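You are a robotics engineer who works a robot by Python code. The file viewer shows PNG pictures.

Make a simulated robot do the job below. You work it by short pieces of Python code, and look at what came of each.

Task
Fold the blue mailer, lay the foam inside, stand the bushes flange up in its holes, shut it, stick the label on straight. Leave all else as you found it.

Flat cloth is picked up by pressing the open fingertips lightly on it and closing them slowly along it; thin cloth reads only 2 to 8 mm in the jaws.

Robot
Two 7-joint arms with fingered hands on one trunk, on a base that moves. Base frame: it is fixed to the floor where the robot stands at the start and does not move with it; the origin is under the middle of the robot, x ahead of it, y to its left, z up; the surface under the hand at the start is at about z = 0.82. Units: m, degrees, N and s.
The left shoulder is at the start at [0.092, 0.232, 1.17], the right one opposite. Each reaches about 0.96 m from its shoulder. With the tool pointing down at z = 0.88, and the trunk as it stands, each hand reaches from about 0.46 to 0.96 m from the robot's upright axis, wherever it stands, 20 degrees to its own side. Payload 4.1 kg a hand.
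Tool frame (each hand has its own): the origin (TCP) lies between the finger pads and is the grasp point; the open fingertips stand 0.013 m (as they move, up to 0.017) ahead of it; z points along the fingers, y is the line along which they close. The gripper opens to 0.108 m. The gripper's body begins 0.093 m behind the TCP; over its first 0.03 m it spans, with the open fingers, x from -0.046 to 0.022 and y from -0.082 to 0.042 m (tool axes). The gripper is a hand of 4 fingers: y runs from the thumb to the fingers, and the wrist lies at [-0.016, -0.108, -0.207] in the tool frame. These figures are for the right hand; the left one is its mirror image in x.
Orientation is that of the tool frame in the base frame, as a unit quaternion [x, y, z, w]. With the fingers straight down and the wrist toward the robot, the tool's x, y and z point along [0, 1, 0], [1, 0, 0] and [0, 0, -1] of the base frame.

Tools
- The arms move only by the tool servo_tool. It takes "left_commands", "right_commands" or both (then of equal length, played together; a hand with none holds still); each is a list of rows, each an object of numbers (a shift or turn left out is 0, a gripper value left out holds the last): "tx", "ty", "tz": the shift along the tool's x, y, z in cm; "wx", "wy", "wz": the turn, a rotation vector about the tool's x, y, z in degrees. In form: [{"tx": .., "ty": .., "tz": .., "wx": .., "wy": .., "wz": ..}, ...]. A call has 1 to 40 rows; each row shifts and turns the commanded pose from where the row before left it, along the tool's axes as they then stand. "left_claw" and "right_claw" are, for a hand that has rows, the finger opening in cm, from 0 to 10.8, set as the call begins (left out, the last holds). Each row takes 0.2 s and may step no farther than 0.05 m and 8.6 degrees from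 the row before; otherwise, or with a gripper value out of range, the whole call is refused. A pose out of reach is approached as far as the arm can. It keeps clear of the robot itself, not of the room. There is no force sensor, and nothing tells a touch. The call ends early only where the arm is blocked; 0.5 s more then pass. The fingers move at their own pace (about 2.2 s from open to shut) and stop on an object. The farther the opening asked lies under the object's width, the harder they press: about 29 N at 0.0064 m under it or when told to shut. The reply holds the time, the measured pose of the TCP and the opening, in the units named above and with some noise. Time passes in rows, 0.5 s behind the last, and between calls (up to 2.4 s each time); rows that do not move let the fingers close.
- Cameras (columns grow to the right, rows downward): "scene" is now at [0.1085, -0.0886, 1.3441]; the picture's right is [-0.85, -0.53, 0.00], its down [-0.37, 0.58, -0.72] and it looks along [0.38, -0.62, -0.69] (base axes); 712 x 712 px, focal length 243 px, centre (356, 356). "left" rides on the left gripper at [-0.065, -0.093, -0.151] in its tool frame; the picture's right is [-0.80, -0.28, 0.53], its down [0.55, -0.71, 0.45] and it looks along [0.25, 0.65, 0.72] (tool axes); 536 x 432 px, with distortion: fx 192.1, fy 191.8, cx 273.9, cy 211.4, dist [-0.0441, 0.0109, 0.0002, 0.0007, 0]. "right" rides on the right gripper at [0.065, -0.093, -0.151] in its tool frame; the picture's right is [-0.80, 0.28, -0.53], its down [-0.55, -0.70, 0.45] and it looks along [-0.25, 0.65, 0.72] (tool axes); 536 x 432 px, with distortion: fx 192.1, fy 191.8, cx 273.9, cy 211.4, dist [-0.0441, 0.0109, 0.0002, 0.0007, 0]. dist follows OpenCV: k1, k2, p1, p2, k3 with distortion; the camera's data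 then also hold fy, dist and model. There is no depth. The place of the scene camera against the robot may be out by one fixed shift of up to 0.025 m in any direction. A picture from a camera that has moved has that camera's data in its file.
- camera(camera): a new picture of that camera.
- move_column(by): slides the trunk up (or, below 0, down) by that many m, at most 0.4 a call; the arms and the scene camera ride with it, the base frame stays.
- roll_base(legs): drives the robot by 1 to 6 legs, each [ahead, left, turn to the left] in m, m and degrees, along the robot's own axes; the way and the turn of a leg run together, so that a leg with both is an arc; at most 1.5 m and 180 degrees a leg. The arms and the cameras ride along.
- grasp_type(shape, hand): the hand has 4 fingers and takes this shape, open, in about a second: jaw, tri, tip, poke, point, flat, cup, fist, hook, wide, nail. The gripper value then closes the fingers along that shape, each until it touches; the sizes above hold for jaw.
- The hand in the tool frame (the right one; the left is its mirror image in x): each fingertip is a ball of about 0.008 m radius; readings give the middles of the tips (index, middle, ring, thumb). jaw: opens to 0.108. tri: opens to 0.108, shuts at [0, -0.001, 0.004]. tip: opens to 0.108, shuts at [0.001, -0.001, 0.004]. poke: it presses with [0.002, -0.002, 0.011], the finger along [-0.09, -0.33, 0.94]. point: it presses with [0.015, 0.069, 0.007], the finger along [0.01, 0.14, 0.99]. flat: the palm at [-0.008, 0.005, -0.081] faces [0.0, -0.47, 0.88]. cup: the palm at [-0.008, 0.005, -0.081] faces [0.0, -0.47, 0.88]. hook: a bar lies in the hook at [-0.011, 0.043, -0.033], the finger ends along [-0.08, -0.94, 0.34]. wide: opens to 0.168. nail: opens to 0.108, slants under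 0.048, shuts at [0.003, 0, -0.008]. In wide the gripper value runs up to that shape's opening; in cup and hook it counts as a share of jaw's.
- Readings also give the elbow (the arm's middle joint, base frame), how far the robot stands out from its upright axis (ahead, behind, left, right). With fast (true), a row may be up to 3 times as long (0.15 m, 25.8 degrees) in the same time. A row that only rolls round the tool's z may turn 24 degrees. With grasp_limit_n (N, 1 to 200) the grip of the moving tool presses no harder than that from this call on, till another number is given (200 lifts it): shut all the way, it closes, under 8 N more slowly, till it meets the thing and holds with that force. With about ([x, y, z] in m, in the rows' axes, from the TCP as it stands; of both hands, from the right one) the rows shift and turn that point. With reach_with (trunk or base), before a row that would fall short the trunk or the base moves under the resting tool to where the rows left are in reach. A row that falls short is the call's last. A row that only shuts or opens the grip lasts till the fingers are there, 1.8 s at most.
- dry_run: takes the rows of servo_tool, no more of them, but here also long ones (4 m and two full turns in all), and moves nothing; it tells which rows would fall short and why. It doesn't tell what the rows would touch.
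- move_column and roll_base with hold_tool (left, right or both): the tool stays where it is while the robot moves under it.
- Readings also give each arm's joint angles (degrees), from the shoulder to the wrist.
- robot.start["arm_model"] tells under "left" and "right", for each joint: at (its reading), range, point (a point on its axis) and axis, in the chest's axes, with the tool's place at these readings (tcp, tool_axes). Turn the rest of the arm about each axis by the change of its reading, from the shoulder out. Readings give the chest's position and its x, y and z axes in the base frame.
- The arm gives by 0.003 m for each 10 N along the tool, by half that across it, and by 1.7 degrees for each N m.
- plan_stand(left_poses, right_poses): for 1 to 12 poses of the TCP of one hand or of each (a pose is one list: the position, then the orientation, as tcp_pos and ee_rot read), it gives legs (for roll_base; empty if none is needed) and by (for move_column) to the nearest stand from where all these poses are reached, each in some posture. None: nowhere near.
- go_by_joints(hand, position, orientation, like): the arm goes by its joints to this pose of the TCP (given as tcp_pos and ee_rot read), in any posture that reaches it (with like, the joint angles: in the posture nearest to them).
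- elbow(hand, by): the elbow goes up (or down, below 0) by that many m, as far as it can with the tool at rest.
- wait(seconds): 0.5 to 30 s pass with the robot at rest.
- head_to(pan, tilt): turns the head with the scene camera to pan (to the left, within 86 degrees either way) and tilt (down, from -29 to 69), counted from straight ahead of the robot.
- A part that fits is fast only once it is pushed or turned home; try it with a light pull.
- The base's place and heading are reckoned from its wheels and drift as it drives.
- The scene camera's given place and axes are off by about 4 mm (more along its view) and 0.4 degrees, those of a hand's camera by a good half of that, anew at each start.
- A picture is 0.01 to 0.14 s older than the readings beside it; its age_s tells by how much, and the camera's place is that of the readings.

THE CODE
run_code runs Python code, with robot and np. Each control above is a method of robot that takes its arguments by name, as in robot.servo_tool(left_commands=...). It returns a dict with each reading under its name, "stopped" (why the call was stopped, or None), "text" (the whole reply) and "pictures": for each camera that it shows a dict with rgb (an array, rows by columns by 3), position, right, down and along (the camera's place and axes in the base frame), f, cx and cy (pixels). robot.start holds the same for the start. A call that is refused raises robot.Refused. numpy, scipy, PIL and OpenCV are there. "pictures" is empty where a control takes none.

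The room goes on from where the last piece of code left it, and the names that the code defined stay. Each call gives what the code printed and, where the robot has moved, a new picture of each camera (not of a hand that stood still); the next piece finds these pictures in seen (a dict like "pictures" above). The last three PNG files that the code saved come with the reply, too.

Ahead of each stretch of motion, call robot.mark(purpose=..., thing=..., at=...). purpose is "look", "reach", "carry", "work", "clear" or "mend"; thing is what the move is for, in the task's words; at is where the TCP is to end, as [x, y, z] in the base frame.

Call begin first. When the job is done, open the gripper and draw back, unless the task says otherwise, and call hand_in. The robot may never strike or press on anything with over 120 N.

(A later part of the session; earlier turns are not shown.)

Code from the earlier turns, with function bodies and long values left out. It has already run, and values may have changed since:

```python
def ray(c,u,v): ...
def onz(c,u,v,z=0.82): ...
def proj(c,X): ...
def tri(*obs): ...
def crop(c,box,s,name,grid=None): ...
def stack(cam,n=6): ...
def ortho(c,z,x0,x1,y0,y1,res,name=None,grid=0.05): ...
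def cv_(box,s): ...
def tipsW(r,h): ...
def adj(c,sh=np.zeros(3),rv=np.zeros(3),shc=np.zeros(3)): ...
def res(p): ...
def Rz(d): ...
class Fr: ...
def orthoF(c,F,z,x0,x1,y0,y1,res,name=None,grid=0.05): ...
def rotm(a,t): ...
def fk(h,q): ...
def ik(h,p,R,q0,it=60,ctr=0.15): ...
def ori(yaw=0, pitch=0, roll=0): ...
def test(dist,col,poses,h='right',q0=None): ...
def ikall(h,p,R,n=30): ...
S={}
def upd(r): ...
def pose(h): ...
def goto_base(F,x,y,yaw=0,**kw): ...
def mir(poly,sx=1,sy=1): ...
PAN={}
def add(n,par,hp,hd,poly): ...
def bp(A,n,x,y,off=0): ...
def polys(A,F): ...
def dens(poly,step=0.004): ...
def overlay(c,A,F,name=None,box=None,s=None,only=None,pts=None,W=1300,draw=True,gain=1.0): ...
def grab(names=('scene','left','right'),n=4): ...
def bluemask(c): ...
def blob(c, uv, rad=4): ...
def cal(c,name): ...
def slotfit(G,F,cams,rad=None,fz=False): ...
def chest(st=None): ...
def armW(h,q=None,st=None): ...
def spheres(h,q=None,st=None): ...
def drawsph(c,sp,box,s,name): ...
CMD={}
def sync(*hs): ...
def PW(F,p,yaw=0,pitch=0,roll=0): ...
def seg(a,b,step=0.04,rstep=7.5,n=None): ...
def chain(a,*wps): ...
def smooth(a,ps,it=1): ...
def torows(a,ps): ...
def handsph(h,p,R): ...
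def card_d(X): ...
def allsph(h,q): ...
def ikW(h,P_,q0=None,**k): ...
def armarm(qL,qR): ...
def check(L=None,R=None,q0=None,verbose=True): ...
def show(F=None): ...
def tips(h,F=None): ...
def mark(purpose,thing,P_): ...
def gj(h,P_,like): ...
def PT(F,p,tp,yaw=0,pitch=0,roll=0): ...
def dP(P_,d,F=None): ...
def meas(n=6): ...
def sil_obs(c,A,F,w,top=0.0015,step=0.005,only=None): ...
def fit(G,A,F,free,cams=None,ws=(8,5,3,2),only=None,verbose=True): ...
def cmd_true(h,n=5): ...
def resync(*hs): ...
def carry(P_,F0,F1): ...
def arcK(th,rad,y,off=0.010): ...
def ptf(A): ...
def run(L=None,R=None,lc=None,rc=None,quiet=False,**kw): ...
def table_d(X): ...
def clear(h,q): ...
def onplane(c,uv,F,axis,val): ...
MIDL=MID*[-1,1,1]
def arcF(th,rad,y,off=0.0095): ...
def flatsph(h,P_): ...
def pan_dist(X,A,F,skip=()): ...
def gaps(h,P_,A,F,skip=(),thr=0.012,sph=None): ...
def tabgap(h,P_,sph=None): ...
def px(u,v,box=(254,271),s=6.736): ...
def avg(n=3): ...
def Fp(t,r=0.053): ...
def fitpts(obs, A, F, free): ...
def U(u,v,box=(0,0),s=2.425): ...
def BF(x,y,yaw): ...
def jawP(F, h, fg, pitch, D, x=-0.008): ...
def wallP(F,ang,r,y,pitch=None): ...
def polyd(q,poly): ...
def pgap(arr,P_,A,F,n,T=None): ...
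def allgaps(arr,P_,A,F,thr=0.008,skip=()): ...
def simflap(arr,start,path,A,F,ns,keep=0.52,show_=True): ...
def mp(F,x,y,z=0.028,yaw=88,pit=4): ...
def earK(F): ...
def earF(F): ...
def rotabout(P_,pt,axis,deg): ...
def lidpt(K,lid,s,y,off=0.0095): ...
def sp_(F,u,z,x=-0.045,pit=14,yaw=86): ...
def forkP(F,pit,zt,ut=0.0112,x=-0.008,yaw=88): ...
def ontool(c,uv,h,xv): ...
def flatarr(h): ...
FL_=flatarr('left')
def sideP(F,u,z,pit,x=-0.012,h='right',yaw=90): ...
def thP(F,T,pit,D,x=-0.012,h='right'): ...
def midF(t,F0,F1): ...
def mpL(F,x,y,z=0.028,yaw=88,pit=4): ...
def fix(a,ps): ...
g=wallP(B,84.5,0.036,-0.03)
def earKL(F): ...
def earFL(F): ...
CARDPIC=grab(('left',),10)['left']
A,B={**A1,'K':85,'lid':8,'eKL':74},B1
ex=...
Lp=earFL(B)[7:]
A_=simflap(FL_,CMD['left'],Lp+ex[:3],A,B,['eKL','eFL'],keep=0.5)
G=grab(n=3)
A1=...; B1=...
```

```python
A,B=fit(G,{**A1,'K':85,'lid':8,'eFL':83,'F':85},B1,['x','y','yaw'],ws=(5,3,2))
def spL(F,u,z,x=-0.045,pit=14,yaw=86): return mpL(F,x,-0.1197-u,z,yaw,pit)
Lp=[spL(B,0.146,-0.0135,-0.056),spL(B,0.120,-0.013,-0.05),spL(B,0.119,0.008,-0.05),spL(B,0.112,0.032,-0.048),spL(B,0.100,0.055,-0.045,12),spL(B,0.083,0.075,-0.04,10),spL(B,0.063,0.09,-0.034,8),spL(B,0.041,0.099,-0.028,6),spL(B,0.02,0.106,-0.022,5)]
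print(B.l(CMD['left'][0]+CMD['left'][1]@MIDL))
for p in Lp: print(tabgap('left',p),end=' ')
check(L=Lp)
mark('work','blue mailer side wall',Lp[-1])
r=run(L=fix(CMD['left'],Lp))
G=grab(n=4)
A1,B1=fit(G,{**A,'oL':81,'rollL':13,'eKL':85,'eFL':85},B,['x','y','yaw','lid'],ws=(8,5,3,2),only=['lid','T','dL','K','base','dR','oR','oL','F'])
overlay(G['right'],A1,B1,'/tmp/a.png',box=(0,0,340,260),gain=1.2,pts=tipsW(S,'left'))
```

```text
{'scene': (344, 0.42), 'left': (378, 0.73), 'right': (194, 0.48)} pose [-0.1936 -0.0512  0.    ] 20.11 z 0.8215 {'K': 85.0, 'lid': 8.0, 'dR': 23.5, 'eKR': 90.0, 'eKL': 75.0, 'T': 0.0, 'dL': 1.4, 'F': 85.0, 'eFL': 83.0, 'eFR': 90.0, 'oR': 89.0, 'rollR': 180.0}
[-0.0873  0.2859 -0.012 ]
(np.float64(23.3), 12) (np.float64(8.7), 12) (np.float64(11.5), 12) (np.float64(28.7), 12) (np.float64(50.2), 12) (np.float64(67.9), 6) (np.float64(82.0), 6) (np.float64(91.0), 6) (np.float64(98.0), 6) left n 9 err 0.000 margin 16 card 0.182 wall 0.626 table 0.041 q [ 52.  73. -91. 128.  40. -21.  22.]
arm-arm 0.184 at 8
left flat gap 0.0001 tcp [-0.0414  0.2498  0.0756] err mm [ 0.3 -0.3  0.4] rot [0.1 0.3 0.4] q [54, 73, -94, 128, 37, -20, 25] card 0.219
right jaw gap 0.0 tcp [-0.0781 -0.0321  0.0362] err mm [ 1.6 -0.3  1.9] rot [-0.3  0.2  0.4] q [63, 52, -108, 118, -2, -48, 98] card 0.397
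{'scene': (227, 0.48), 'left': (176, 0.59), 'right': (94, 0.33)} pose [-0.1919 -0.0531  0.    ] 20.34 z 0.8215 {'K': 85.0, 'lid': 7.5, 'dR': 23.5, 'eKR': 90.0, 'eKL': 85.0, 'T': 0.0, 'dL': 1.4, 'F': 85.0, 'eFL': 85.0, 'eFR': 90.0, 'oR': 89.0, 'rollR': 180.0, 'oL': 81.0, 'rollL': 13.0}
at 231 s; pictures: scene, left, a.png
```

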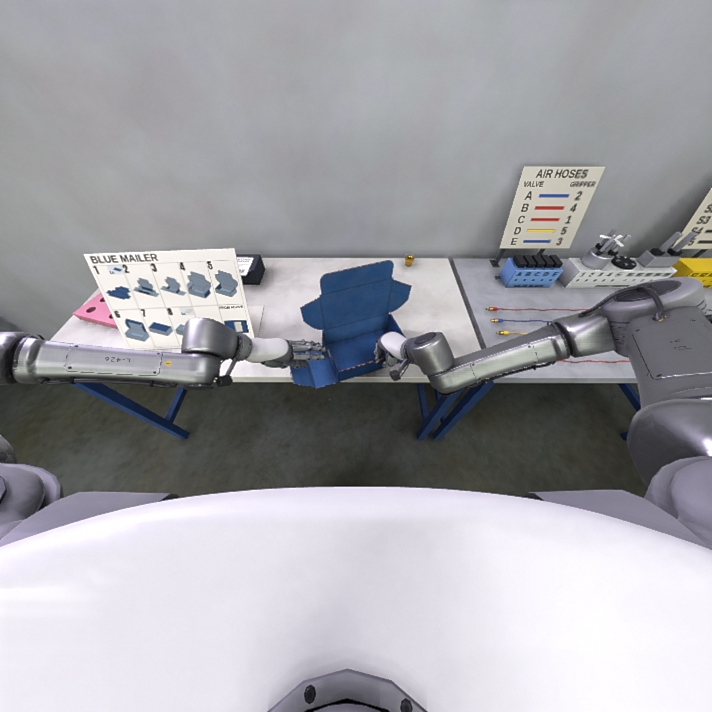

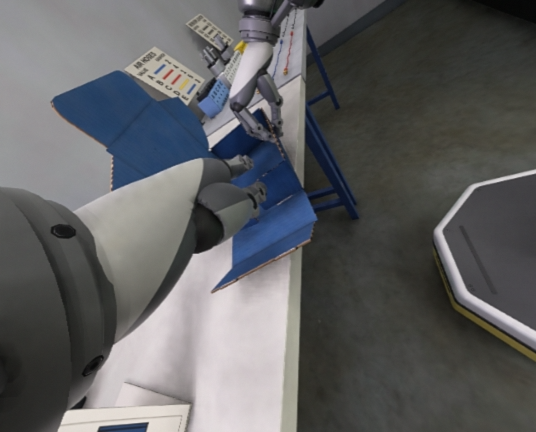

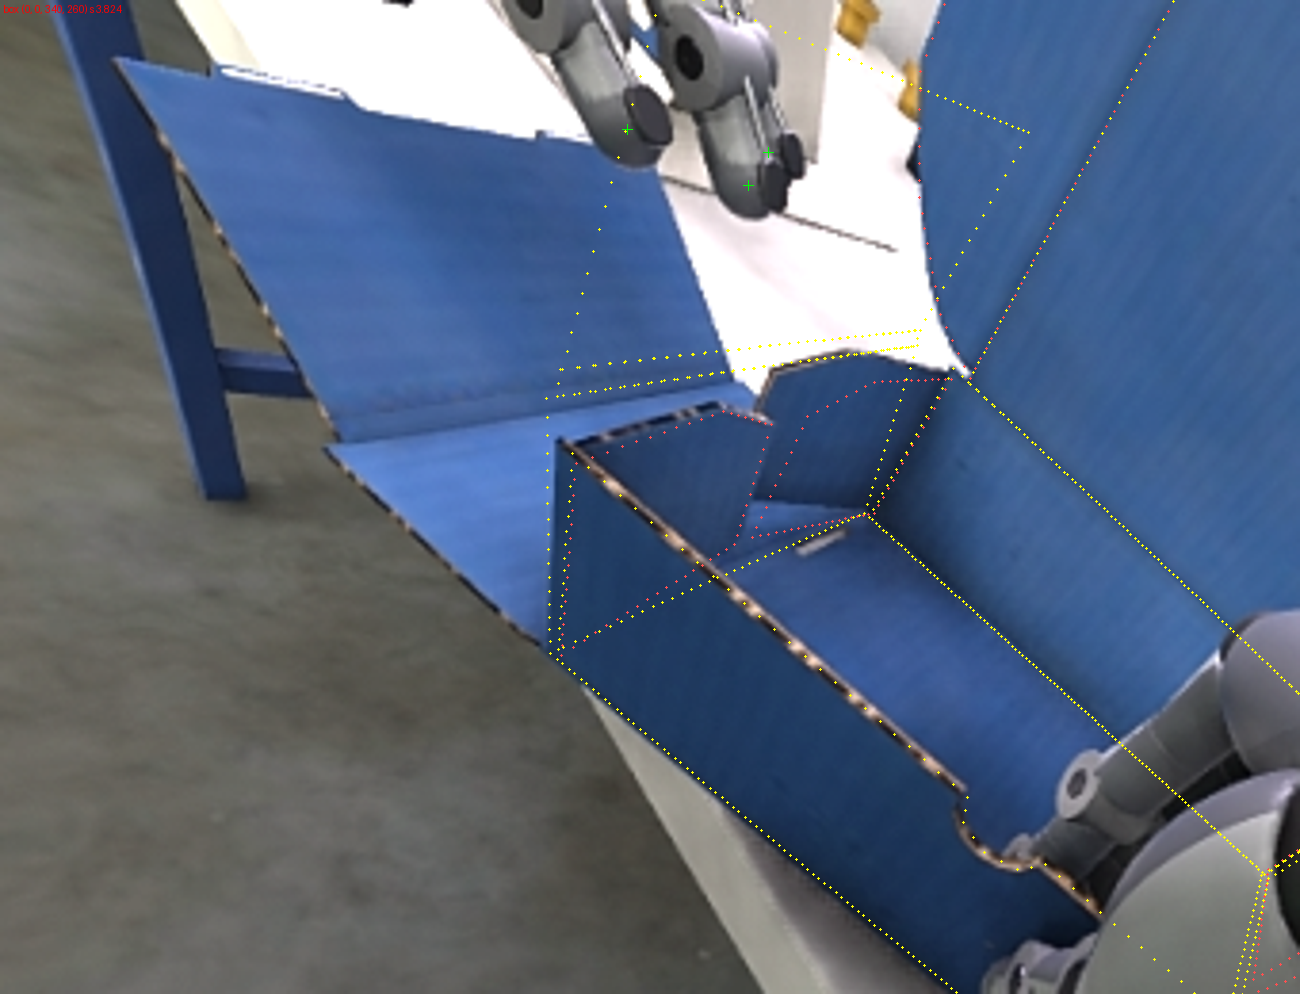

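```python
c=G['right'];bx=(0,0);s_=3.824
A={k:v for k,v in A1.items() if k!='rollL'};A.update(oL=5,sL=40,iL=0,eKL=75,eFL=83,lid=8);B=B1
A=fitpts([(c,'iL',-0.0702,0.2626,0,*U(116,60,bx,s_)),(c,'oL',-0.0763,0.1894,0,*U(327,450,bx,s_)),(c,'iL',0.0732,0.1954,0.0015,*U(728,368,bx,s_))],A,B,['oL','sL'])
print(bp(A,'iL',0,0.2626))
go=[spL(B,0.065,0.105,-0.03,7),spL(B,0.108,0.095,-0.04,10),spL(B,0.142,0.072,-0.047,13),spL(B,0.150,0.040,-0.05,15),spL(B,0.127,0.017,-0.05,16),spL(B,0.098,0.009,-0.05,16)]
def pol(a,r_): return (r_*np.cos(np.radians(a)),0.0015+r_*np.sin(np.radians(a)))
lift=[spL(B,*pol(a,r_),x,p_) for a,r_,x,p_ in((9,0.081,-0.05,16),(21,0.075,-0.048,15),(35,0.068,-0.045,13),(50,0.063,-0.04,11),(65,0.060,-0.034,9),(80,0.059,-0.028,7))]
for p in go: print(allgaps(FL_,p,A,B,thr=0.012),tabgap('left',p))
for p in lift:
    o=A['oL']
    while min(pgap(FL_,p,{**A,'oL':o},B,n)[0] for n in('oL','sL','iL'))<0 and o<100: o+=1
    print(round(o),allgaps(FL_,p,{**A,'oL':o},B,thr=0.005),tabgap('left',p))
check(L=go+lift)
```

```text
{'oL': 6.6, 'sL': 33.4} [ 0.3  0.4  3.1  0.2  1.9 -0.5]
[0.     0.245  0.0566]
{} (np.float64(97.0), 6)
{} (np.float64(89.0), 6)
{} (np.float64(69.6), 12)
{} (np.float64(42.0), 12)
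{} (np.float64(18.7), 12)
{'iL': (9.4, 21)} (np.float64(6.1), 12)
13 {'oL': (2.8, 21), 'sL': (0.9, 21), 'iL': (0.9, 21)} (np.float64(8.7), 12)
28 {'oL': (0.4, 21), 'sL': (0.4, 21), 'iL': (2.5, 21)} (np.float64(22.9), 12)
7 {'iL': (0.3, 63)} (np.float64(33.0), 6)
60 {'oL': (1.0, 21), 'sL': (3.5, 21)} (np.float64(41.8), 6)
7 {} (np.float64(47.9), 6)
7 {'eFL': (-2.3, 21)} (np.float64(51.6), 6)
left n 12 err 0.000 margin 15 card 0.190 wall 0.631 table 0.044 q [ 42.  67. -85. 123.  35. -21.  21.]
arm-arm 0.172 at 11
at 231 s; pictures: none, as the robot has not moved
```

```python
Lp=fix(CMD['left'],smooth(CMD['left'],go)+lift)
mark('mend','blue mailer side wall',lift[-1])
r=run(L=Lp)
G=grab(n=3)
A1,B1=fit(G,{**A,'oL':89,'eKL':90,'eFL':90},B,['x','y','yaw','lid'],ws=(8,5,3,2),only=['lid','T','dL','K','base','dR','oR','F'])
overlay(G['right'],A1,B1,'/tmp/a.png',box=(0,0,340,260),gain=1.2,pts=tipsW(S,'left'))
```

```text
left flat gap 0.1039 tcp [-0.0441  0.2537  0.0208] err mm [ 3.6 14.5 -4.1] rot [ 0.4  0.3 -2.2] q [39, 68, -83, 122, 34, -21, 21] card 0.197
right jaw gap 0.0 tcp [-0.0784 -0.0433  0.0368] err mm [  2.3 -14.2   2.5] rot [-0.2 -0.9  0.9] q [63, 53, -108, 117, -2, -48, 97] card 0.407
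{'scene': (184, 0.7), 'left': (136, 0.44), 'right': (105, 0.33)} pose [-0.1908 -0.0637  0.    ] 16.15 z 0.8215 {'K': 85.0, 'lid': 6.4, 'dR': 23.5, 'eKR': 90.0, 'eKL': 90.0, 'T': 0.0, 'dL': 1.4, 'F': 85.0, 'eFL': 90.0, 'eFR': 90.0, 'oR': 89.0, 'rollR': 180.0, 'oL': 89.0, 'sL': 33.4, 'iL': 0.0}
at 235 s; pictures: scene, left, a.png
```

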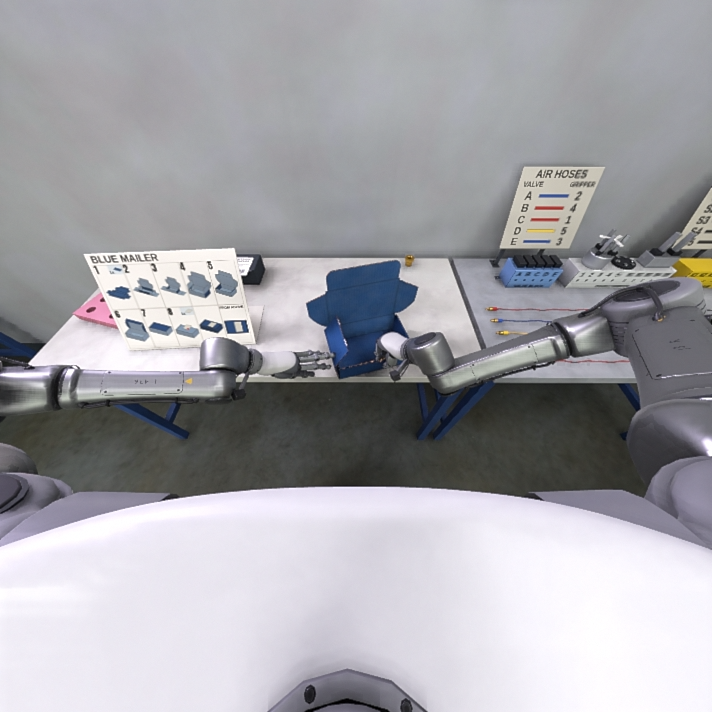

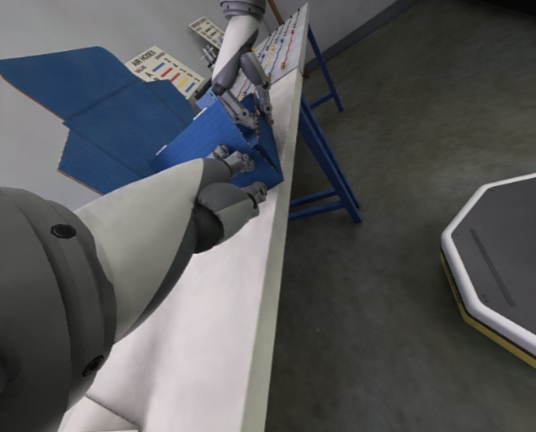

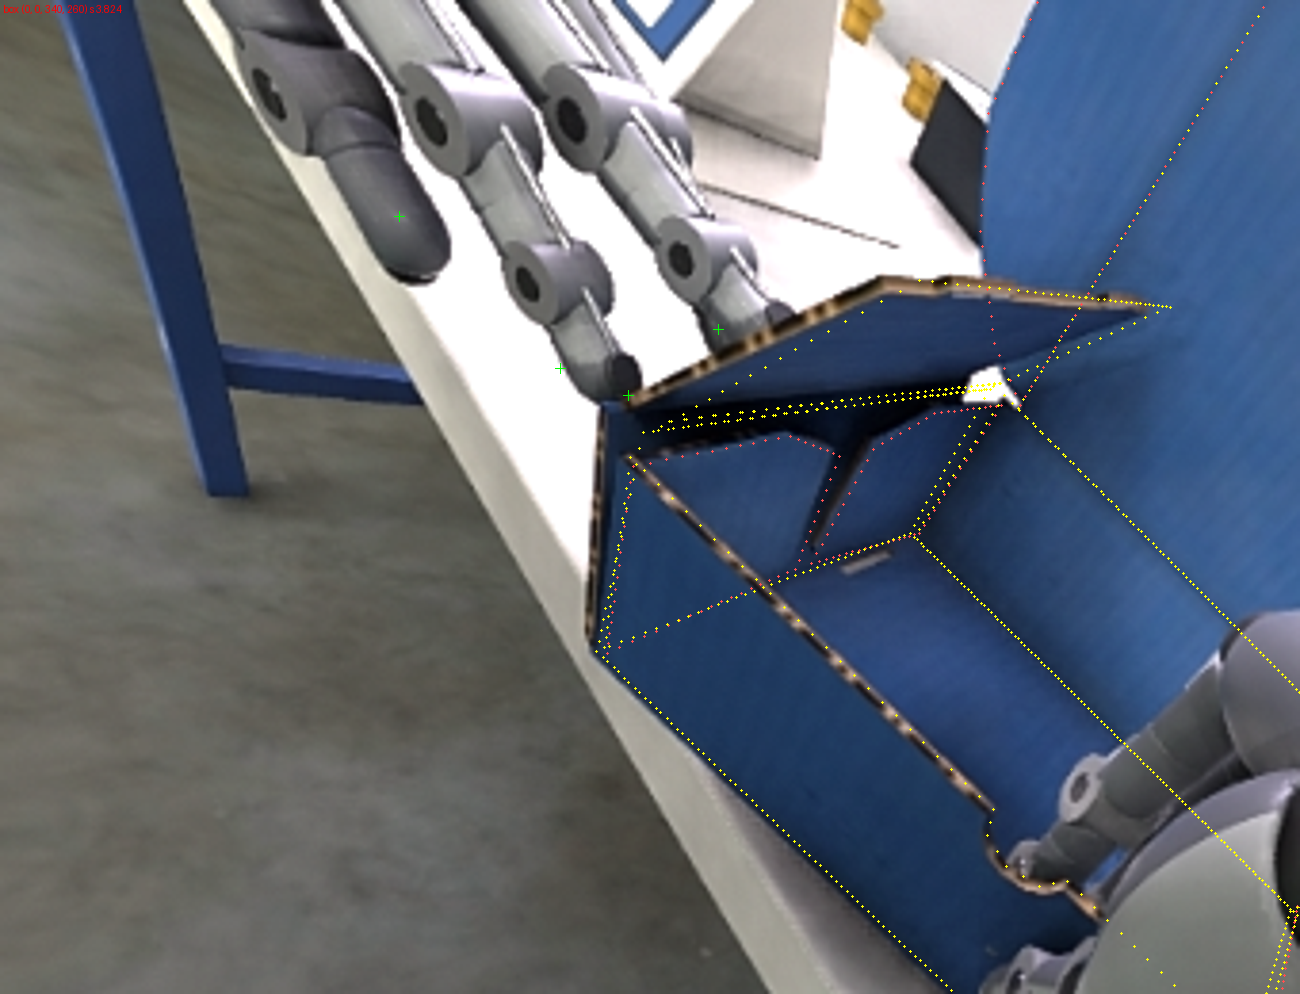

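```python
r=upd(robot.wait(seconds=0.5));show()
G=grab(n=3)
A1,B1=fit(G,{**A,'oL':85,'eKL':88,'eFL':88},B1,['x','y','yaw','lid'],ws=(8,5,3,2),only=['lid','T','dL','K','base','dR','oR','F'])
print(tips('left',B1),tips('right',B1))
overlay(G['right'],A1,B1,'/tmp/a.png',box=(0,0,340,260),gain=1.2,pts=tipsW(S,'left'))
overlay(G['left'],A1,B1,'/tmp/b.png',box=(140,60,330,230),gain=1.6,pts=tipsW(S,'right'))
```

```text
left flat gap 0.1039 tcp [-0.0494  0.2386  0.0255] err mm [-1.8 -0.7  0.6] rot [-0.6  0.3  0.3] q [41, 68, -84, 123, 35, -20, 20] card 0.207
right jaw gap 0.0 tcp [-0.0805 -0.0288  0.0351] err mm [0.2 0.3 0.8] rot [-0.3  0.1  0.2] q [63, 52, -108, 117, -2, -48, 97] card 0.396
{'scene': (220, 0.49), 'left': (163, 0.59), 'right': (96, 0.36)} pose [-0.1905 -0.0647  0.    ] 16.39 z 0.8215 {'K': 85.0, 'lid': 6.4, 'dR': 23.5, 'eKR': 90.0, 'eKL': 88.0, 'T': 0.0, 'dL': 1.4, 'F': 85.0, 'eFL': 88.0, 'eFR': 90.0, 'oR': 89.0, 'rollR': 180.0, 'oL': 85.0, 'sL': 33.4, 'iL': 0.0}
[[-0.0639  0.1454  0.0655]
 [-0.0417  0.1267  0.0841]
 [-0.0154  0.1515  0.0662]
 [-0.0712  0.1964  0.0619]] [[-0.0742 -0.0129  0.0314]
 [-0.0735 -0.034   0.0331]
 [-0.074  -0.0512  0.0366]
 [-0.0875 -0.0241  0.0315]]
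at 236 s; pictures: scene, left, a.png, b.png
```

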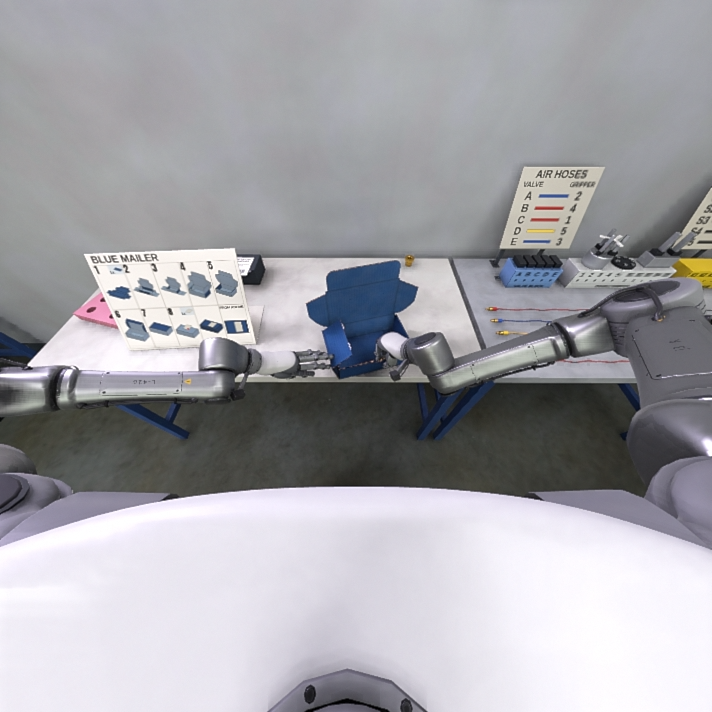

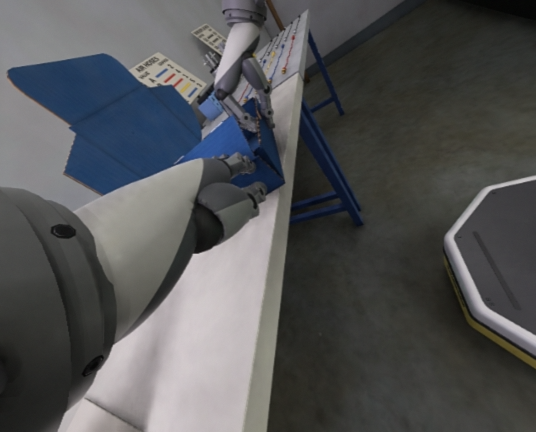

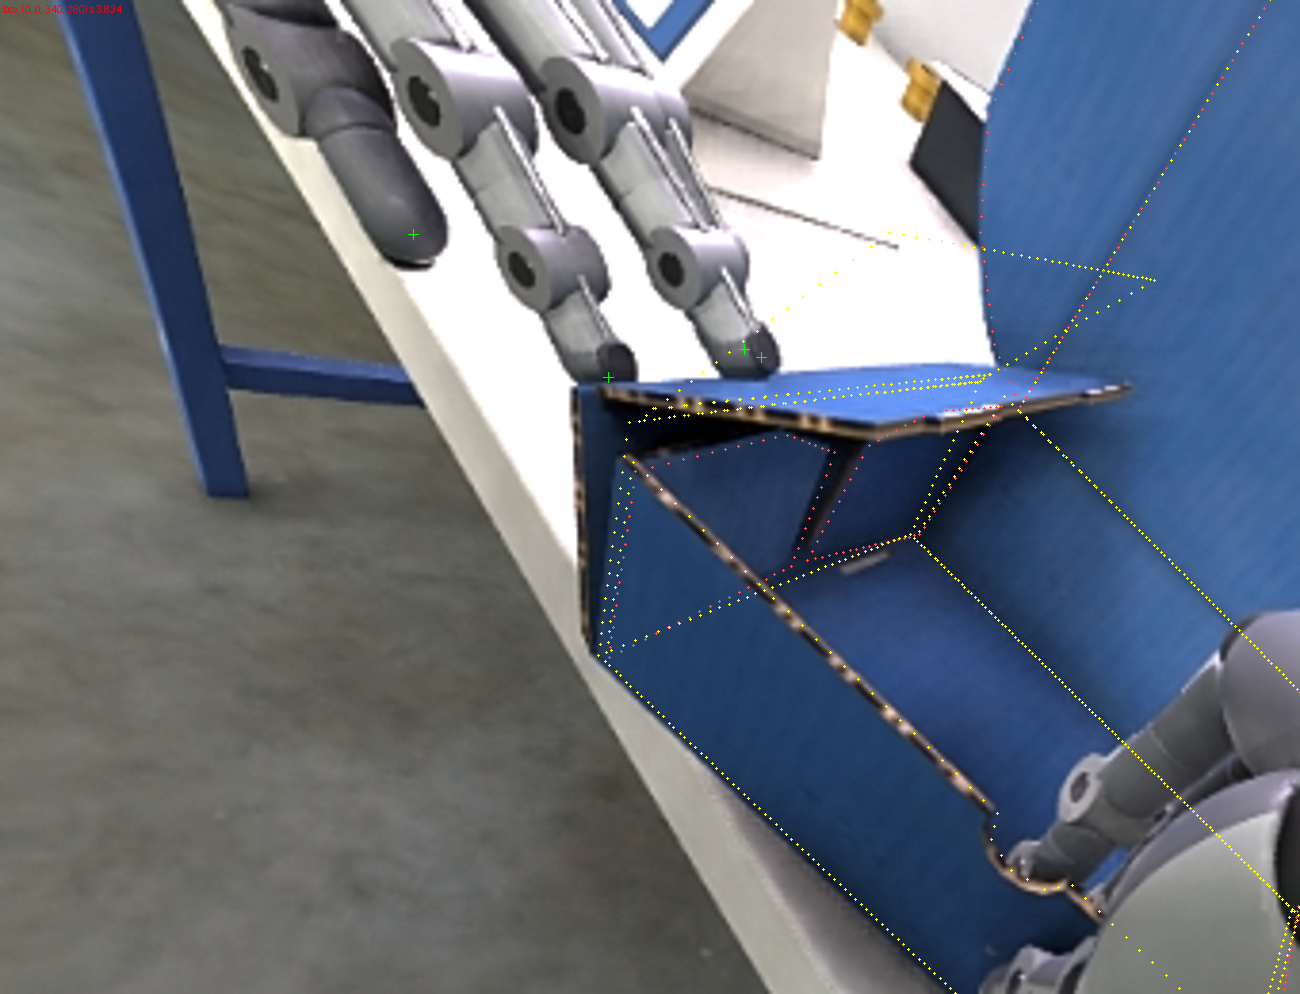

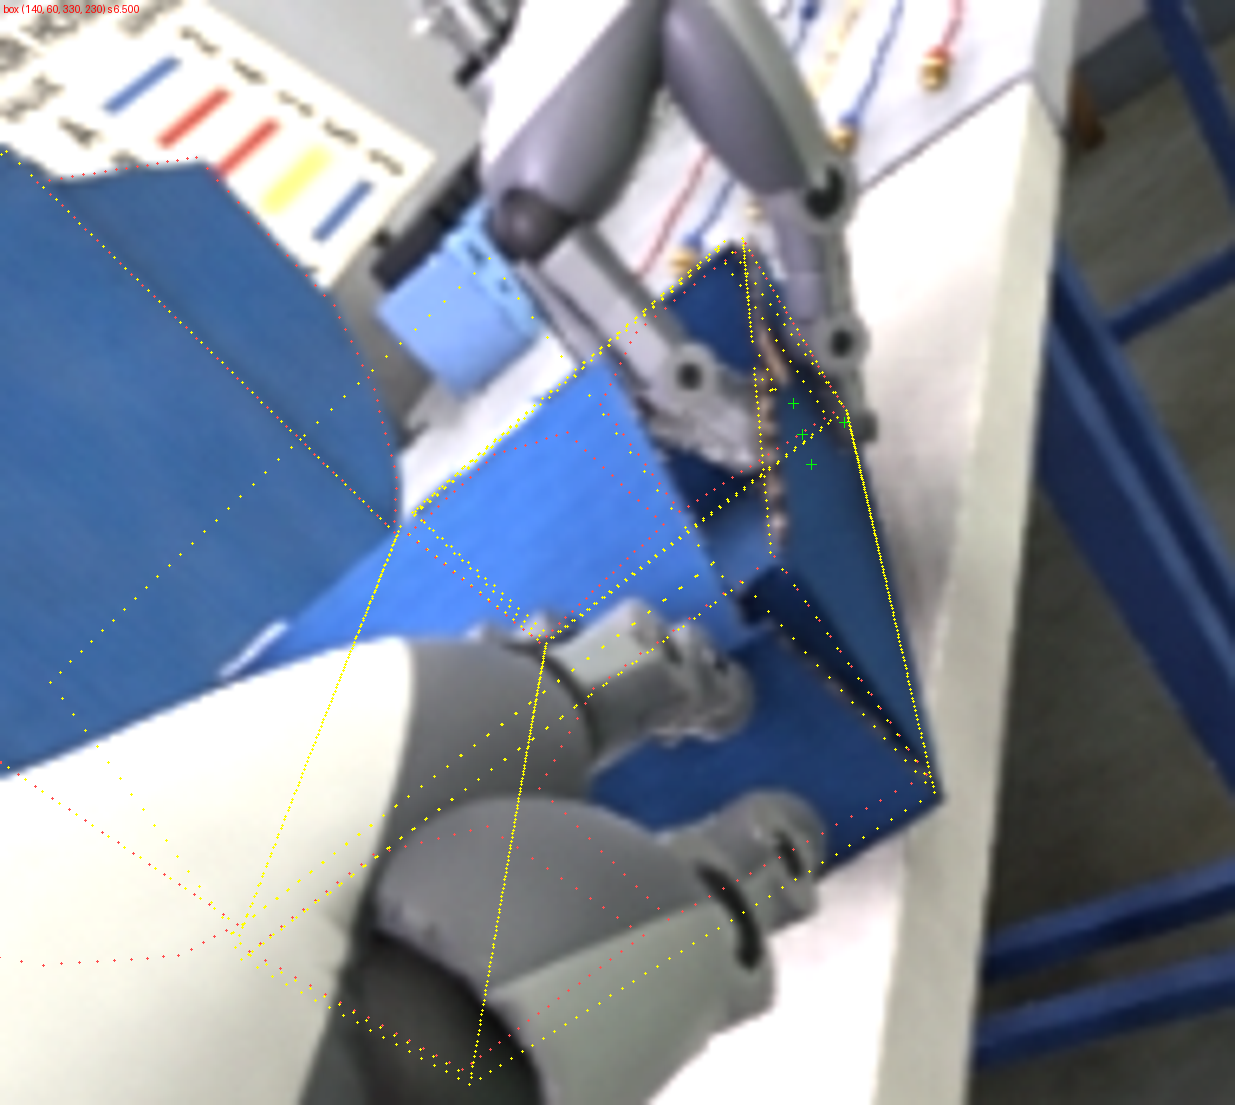

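```python
A,B=A1,B1
print(B.l(CMD['left'][0]+CMD['left'][1]@MIDL))
w=[spL(B,0.055,0.064,-0.034,9,84),spL(B,0.088,0.075,-0.026,14,86),spL(B,0.098,0.11,-0.016,25,88),sideP(B,0.145,0.075,43,-0.012,'left')]
Lp=fix(CMD['left'],chain(CMD['left'],*w))
for p in Lp: print((B.l(p[0]+p[1]@MIDL)-[0,0.1197,0]).round(3),allgaps(FL_,p,{**A,'oL':46,'sL':40},B,thr=0.01))
check(L=Lp)
mark('mend','blue mailer side wall',Lp[-1])
r=run(L=Lp,R=[CMD['right']]*3+[dP(CMD['right'],[0,0,-0.002])],quiet=True)
r=upd(robot.grasp_type(shape='jaw',hand='left'));resync('left');show()
G=grab(n=3)
A1,B1=fit(G,{**A,'oL':46,'sL':36,'eKL':78,'eFL':83},B,['x','y','yaw','lid'],ws=(8,5,3,2),only=['lid','T','dL','K','base','dR','oR','F'])
overlay(G['right'],A1,B1,'/tmp/a.png',box=(0,0,340,260),gain=1.2,pts=tipsW(S,'left'))
```

```text
[-0.0349  0.1392  0.0596]
[-0.034  0.055  0.064] {'oL': (4.5, 21), 'sL': (-0.7, 21), 'iL': (-3.8, 21)}
[-0.026  0.088  0.075] {}
[-0.021  0.093  0.093] {}
[-0.016  0.098  0.11 ] {}
[-0.011  0.09   0.13 ] {}
[-0.005  0.082  0.15 ] {}
[0.    0.076 0.168] {}
left n 7 err 0.000 margin 22 card 0.153 wall 0.605 table 0.081 q [  53.   70. -107.  103.   41.   43.   13.]
arm-arm 0.211 at 0
left jaw gap 0.1042 tcp [-0.0121  0.2662  0.0746] err mm [0.4 1.7 0.2] rot [0. 0. 0.] q [55, 69, -110, 103, 43, 44, 11] card 0.154
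right jaw gap 0.0 tcp [-0.0753 -0.023   0.0359] err mm [1.3 0.1 3.6] rot [-0.3  0.2  0.2] q [63, 52, -108, 117, -2, -47, 97] card 0.395
{'scene': (228, 0.56), 'left': (124, 0.92), 'right': (103, 0.46)} pose [-0.1887 -0.0657  0.    ] 16.17 z 0.8215 {'K': 85.0, 'lid': 6.6, 'dR': 23.5, 'eKR': 90.0, 'eKL': 78.0, 'T': 0.0, 'dL': 1.4, 'F': 85.0, 'eFL': 83.0, 'eFR': 90.0, 'oR': 89.0, 'rollR': 180.0, 'oL': 46.0, 'sL': 36.0, 'iL': 0.0}
at 239 s; pictures: scene, left, a.png
```

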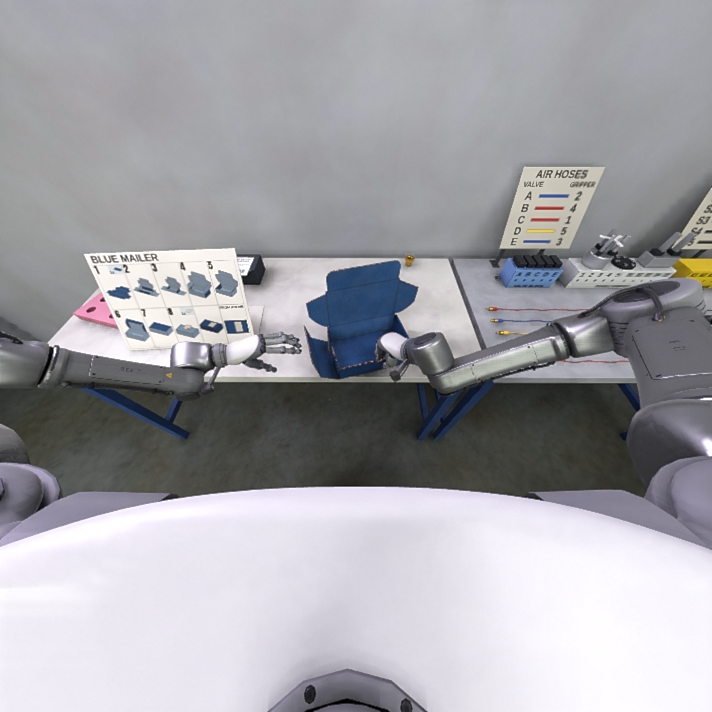

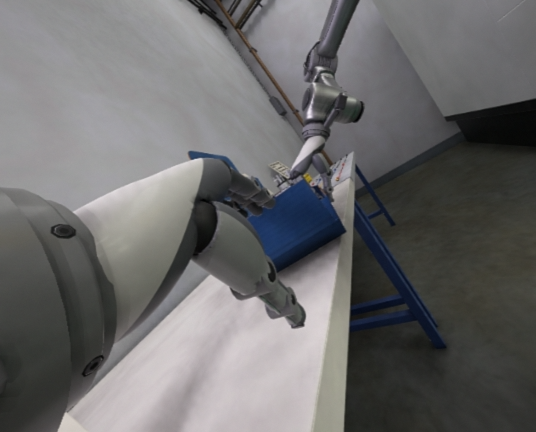

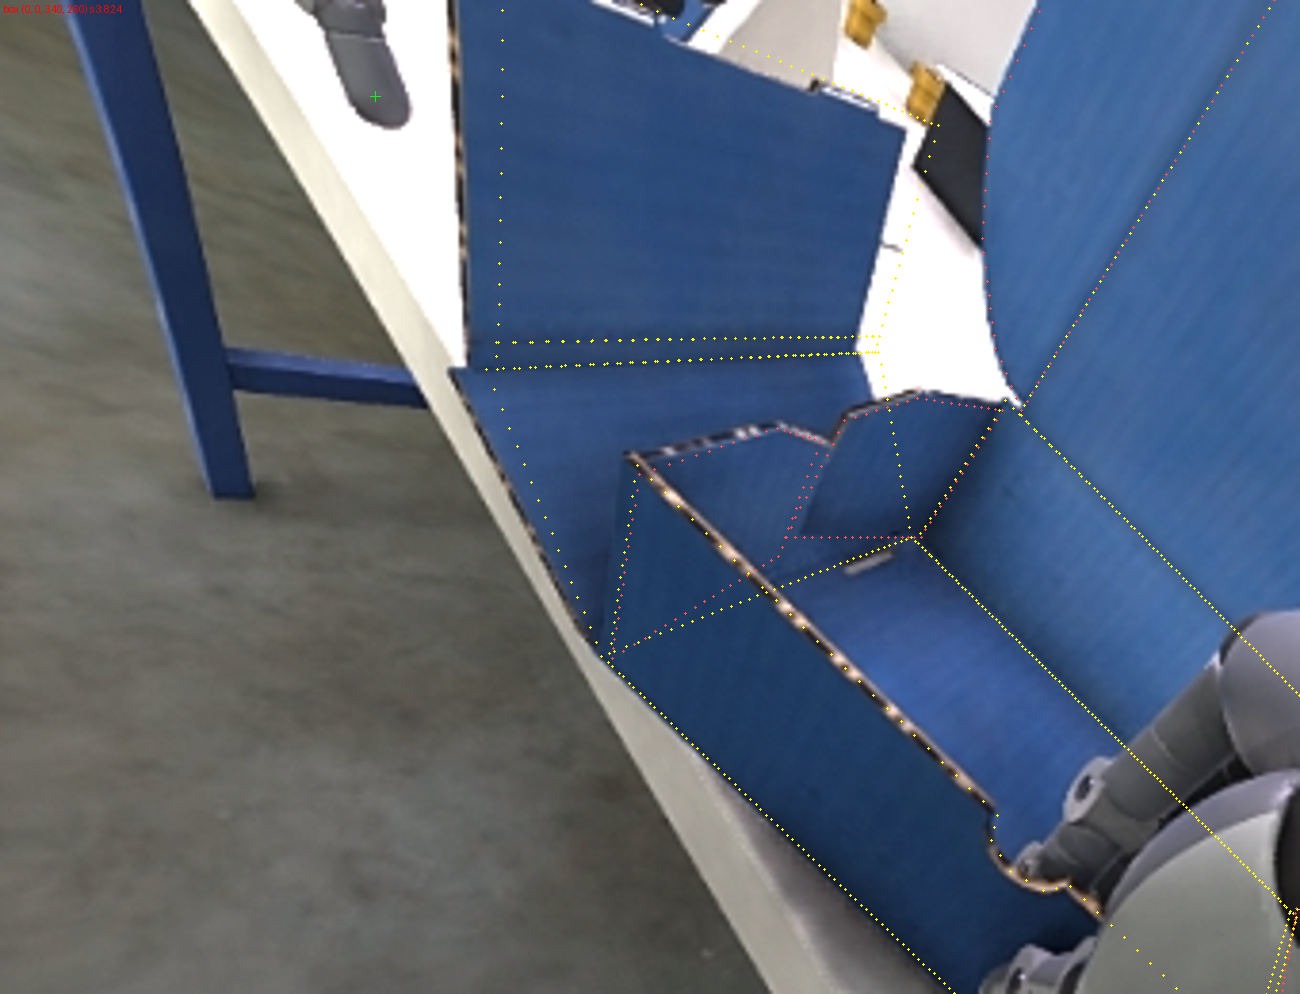

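```python
import inspect
A,B=A1,B1
G=grab()
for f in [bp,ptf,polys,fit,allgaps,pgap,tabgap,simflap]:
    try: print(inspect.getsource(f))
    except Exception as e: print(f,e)
print(PAN)
overlay(G['right'],A,B,'r.png');overlay(G['left'],A,B,'l.png');overlay(G['scene'],A,B,'s.png')
show()
```

```text
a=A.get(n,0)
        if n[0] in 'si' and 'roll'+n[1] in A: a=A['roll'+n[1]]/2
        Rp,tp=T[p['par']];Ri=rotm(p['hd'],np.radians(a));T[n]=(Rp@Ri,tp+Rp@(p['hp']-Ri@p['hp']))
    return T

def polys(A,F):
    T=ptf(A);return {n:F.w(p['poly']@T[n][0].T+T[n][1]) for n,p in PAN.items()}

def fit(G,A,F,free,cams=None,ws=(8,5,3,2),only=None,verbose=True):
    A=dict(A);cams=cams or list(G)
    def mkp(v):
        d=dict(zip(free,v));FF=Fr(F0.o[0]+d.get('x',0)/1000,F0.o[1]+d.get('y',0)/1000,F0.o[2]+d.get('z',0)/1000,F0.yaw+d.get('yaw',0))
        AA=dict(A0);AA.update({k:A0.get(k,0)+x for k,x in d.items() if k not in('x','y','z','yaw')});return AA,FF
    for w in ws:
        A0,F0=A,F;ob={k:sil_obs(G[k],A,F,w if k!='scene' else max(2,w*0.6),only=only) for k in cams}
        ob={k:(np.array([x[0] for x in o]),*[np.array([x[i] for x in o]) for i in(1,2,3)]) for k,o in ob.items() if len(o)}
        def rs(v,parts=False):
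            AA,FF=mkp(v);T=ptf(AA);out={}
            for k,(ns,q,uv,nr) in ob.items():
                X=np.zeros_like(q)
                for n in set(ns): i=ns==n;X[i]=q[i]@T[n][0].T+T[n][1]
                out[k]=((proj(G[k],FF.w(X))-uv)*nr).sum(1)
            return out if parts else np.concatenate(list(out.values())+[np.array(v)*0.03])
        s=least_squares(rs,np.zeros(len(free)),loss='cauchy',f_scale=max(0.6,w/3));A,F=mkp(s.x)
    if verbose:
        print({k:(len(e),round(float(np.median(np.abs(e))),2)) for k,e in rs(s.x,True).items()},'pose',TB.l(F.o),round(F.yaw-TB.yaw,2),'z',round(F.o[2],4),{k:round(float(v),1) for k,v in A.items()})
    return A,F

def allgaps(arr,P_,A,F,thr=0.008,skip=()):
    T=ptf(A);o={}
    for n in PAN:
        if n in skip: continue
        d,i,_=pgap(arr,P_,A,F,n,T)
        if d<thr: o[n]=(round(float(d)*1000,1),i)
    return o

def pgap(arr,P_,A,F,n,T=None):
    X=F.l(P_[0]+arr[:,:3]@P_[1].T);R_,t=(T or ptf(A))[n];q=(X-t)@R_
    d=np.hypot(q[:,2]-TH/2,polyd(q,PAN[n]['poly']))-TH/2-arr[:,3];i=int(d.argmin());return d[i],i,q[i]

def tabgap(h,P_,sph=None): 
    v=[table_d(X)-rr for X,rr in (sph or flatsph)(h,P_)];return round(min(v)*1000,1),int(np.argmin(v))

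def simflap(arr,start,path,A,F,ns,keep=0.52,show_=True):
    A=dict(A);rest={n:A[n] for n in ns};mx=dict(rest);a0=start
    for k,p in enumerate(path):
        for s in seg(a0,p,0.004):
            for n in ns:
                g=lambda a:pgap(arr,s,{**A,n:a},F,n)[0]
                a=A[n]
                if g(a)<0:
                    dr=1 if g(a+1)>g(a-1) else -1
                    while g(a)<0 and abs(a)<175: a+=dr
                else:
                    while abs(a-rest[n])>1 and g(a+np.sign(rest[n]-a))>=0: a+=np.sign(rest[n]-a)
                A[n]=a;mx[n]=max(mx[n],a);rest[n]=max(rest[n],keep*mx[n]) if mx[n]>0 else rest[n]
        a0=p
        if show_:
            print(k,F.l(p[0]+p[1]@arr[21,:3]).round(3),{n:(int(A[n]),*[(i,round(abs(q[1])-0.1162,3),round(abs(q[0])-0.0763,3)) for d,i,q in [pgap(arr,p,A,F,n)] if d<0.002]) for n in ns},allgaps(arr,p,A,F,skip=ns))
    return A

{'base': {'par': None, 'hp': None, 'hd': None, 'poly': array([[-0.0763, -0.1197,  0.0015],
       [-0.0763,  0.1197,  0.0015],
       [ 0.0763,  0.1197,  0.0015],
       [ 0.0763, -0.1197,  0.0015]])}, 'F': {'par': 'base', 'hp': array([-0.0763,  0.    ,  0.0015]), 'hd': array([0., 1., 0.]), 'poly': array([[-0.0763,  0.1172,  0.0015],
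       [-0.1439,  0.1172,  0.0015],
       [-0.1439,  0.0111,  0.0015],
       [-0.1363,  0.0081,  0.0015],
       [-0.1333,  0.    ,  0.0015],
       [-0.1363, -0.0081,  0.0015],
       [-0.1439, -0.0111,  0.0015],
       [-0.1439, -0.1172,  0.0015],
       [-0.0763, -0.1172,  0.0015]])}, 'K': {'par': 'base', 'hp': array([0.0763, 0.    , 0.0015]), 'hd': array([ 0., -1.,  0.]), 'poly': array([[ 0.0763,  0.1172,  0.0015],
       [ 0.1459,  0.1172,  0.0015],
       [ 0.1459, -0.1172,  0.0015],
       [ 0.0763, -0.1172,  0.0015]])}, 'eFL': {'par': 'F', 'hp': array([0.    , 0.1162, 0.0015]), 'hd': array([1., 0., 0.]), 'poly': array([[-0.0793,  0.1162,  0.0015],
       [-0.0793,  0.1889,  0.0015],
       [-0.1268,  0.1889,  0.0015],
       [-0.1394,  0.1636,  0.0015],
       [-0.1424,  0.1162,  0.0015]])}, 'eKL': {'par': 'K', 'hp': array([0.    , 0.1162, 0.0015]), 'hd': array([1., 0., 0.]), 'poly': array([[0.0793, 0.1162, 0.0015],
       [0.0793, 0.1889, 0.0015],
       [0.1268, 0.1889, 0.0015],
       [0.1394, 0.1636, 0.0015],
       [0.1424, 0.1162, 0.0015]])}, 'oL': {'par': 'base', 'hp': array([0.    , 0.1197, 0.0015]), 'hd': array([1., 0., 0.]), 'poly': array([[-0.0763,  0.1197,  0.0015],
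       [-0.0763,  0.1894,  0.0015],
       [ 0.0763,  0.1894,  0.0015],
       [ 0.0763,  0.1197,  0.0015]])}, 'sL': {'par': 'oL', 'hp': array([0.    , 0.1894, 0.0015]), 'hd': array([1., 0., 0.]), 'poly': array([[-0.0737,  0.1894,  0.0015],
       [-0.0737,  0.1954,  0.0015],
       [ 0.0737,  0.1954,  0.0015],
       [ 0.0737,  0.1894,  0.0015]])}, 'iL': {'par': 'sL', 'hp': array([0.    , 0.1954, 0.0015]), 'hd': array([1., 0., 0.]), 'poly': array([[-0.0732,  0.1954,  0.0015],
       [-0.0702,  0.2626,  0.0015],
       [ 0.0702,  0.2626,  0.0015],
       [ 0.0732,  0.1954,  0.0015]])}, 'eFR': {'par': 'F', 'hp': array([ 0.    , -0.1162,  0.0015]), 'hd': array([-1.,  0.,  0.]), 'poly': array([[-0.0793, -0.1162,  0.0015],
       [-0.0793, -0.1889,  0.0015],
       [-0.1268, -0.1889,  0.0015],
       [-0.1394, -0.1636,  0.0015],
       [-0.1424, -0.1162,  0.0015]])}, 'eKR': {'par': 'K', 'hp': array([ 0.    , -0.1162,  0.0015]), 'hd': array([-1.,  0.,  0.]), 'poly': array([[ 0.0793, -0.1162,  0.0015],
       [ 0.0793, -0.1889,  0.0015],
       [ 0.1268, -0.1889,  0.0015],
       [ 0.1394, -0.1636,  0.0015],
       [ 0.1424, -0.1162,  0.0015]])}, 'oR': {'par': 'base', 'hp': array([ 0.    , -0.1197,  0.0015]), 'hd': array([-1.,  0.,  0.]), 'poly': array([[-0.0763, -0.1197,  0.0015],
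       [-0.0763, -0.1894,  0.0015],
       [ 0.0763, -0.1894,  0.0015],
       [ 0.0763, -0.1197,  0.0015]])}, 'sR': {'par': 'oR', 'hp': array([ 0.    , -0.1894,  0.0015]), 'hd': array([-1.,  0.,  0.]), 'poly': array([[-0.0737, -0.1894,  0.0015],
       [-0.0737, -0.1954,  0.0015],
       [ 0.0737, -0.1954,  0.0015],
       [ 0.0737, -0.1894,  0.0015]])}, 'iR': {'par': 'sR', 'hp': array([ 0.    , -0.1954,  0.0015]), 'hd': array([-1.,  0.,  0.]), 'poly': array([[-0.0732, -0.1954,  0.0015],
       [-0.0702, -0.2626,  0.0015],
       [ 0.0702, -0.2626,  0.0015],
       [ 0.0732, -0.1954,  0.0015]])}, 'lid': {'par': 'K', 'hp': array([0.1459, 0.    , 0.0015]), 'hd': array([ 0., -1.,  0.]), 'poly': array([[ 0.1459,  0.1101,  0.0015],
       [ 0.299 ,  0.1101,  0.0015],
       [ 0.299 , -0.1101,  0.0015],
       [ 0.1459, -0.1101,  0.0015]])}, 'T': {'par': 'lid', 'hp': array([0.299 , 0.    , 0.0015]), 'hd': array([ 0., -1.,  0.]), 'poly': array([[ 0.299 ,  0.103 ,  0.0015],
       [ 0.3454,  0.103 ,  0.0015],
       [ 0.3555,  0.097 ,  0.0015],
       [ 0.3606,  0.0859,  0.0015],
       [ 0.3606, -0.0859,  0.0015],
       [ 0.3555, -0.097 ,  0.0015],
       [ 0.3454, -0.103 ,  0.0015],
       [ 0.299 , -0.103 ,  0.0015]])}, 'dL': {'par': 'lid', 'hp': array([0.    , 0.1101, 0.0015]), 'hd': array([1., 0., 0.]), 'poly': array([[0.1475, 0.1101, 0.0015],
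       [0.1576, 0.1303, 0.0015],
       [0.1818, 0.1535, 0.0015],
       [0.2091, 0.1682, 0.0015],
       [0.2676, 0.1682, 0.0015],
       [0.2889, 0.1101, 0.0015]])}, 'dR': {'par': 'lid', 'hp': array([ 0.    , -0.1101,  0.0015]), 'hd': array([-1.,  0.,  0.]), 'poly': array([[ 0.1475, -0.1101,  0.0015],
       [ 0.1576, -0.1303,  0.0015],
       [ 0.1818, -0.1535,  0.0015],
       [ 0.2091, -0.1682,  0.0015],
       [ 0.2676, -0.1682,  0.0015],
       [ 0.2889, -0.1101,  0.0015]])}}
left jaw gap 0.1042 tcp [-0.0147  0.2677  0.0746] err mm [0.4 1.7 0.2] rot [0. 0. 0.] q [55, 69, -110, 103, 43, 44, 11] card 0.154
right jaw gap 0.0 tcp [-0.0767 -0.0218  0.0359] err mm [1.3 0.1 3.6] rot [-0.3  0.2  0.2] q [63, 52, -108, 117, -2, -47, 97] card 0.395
at 239 s; pictures: r.png, l.png, s.png
```

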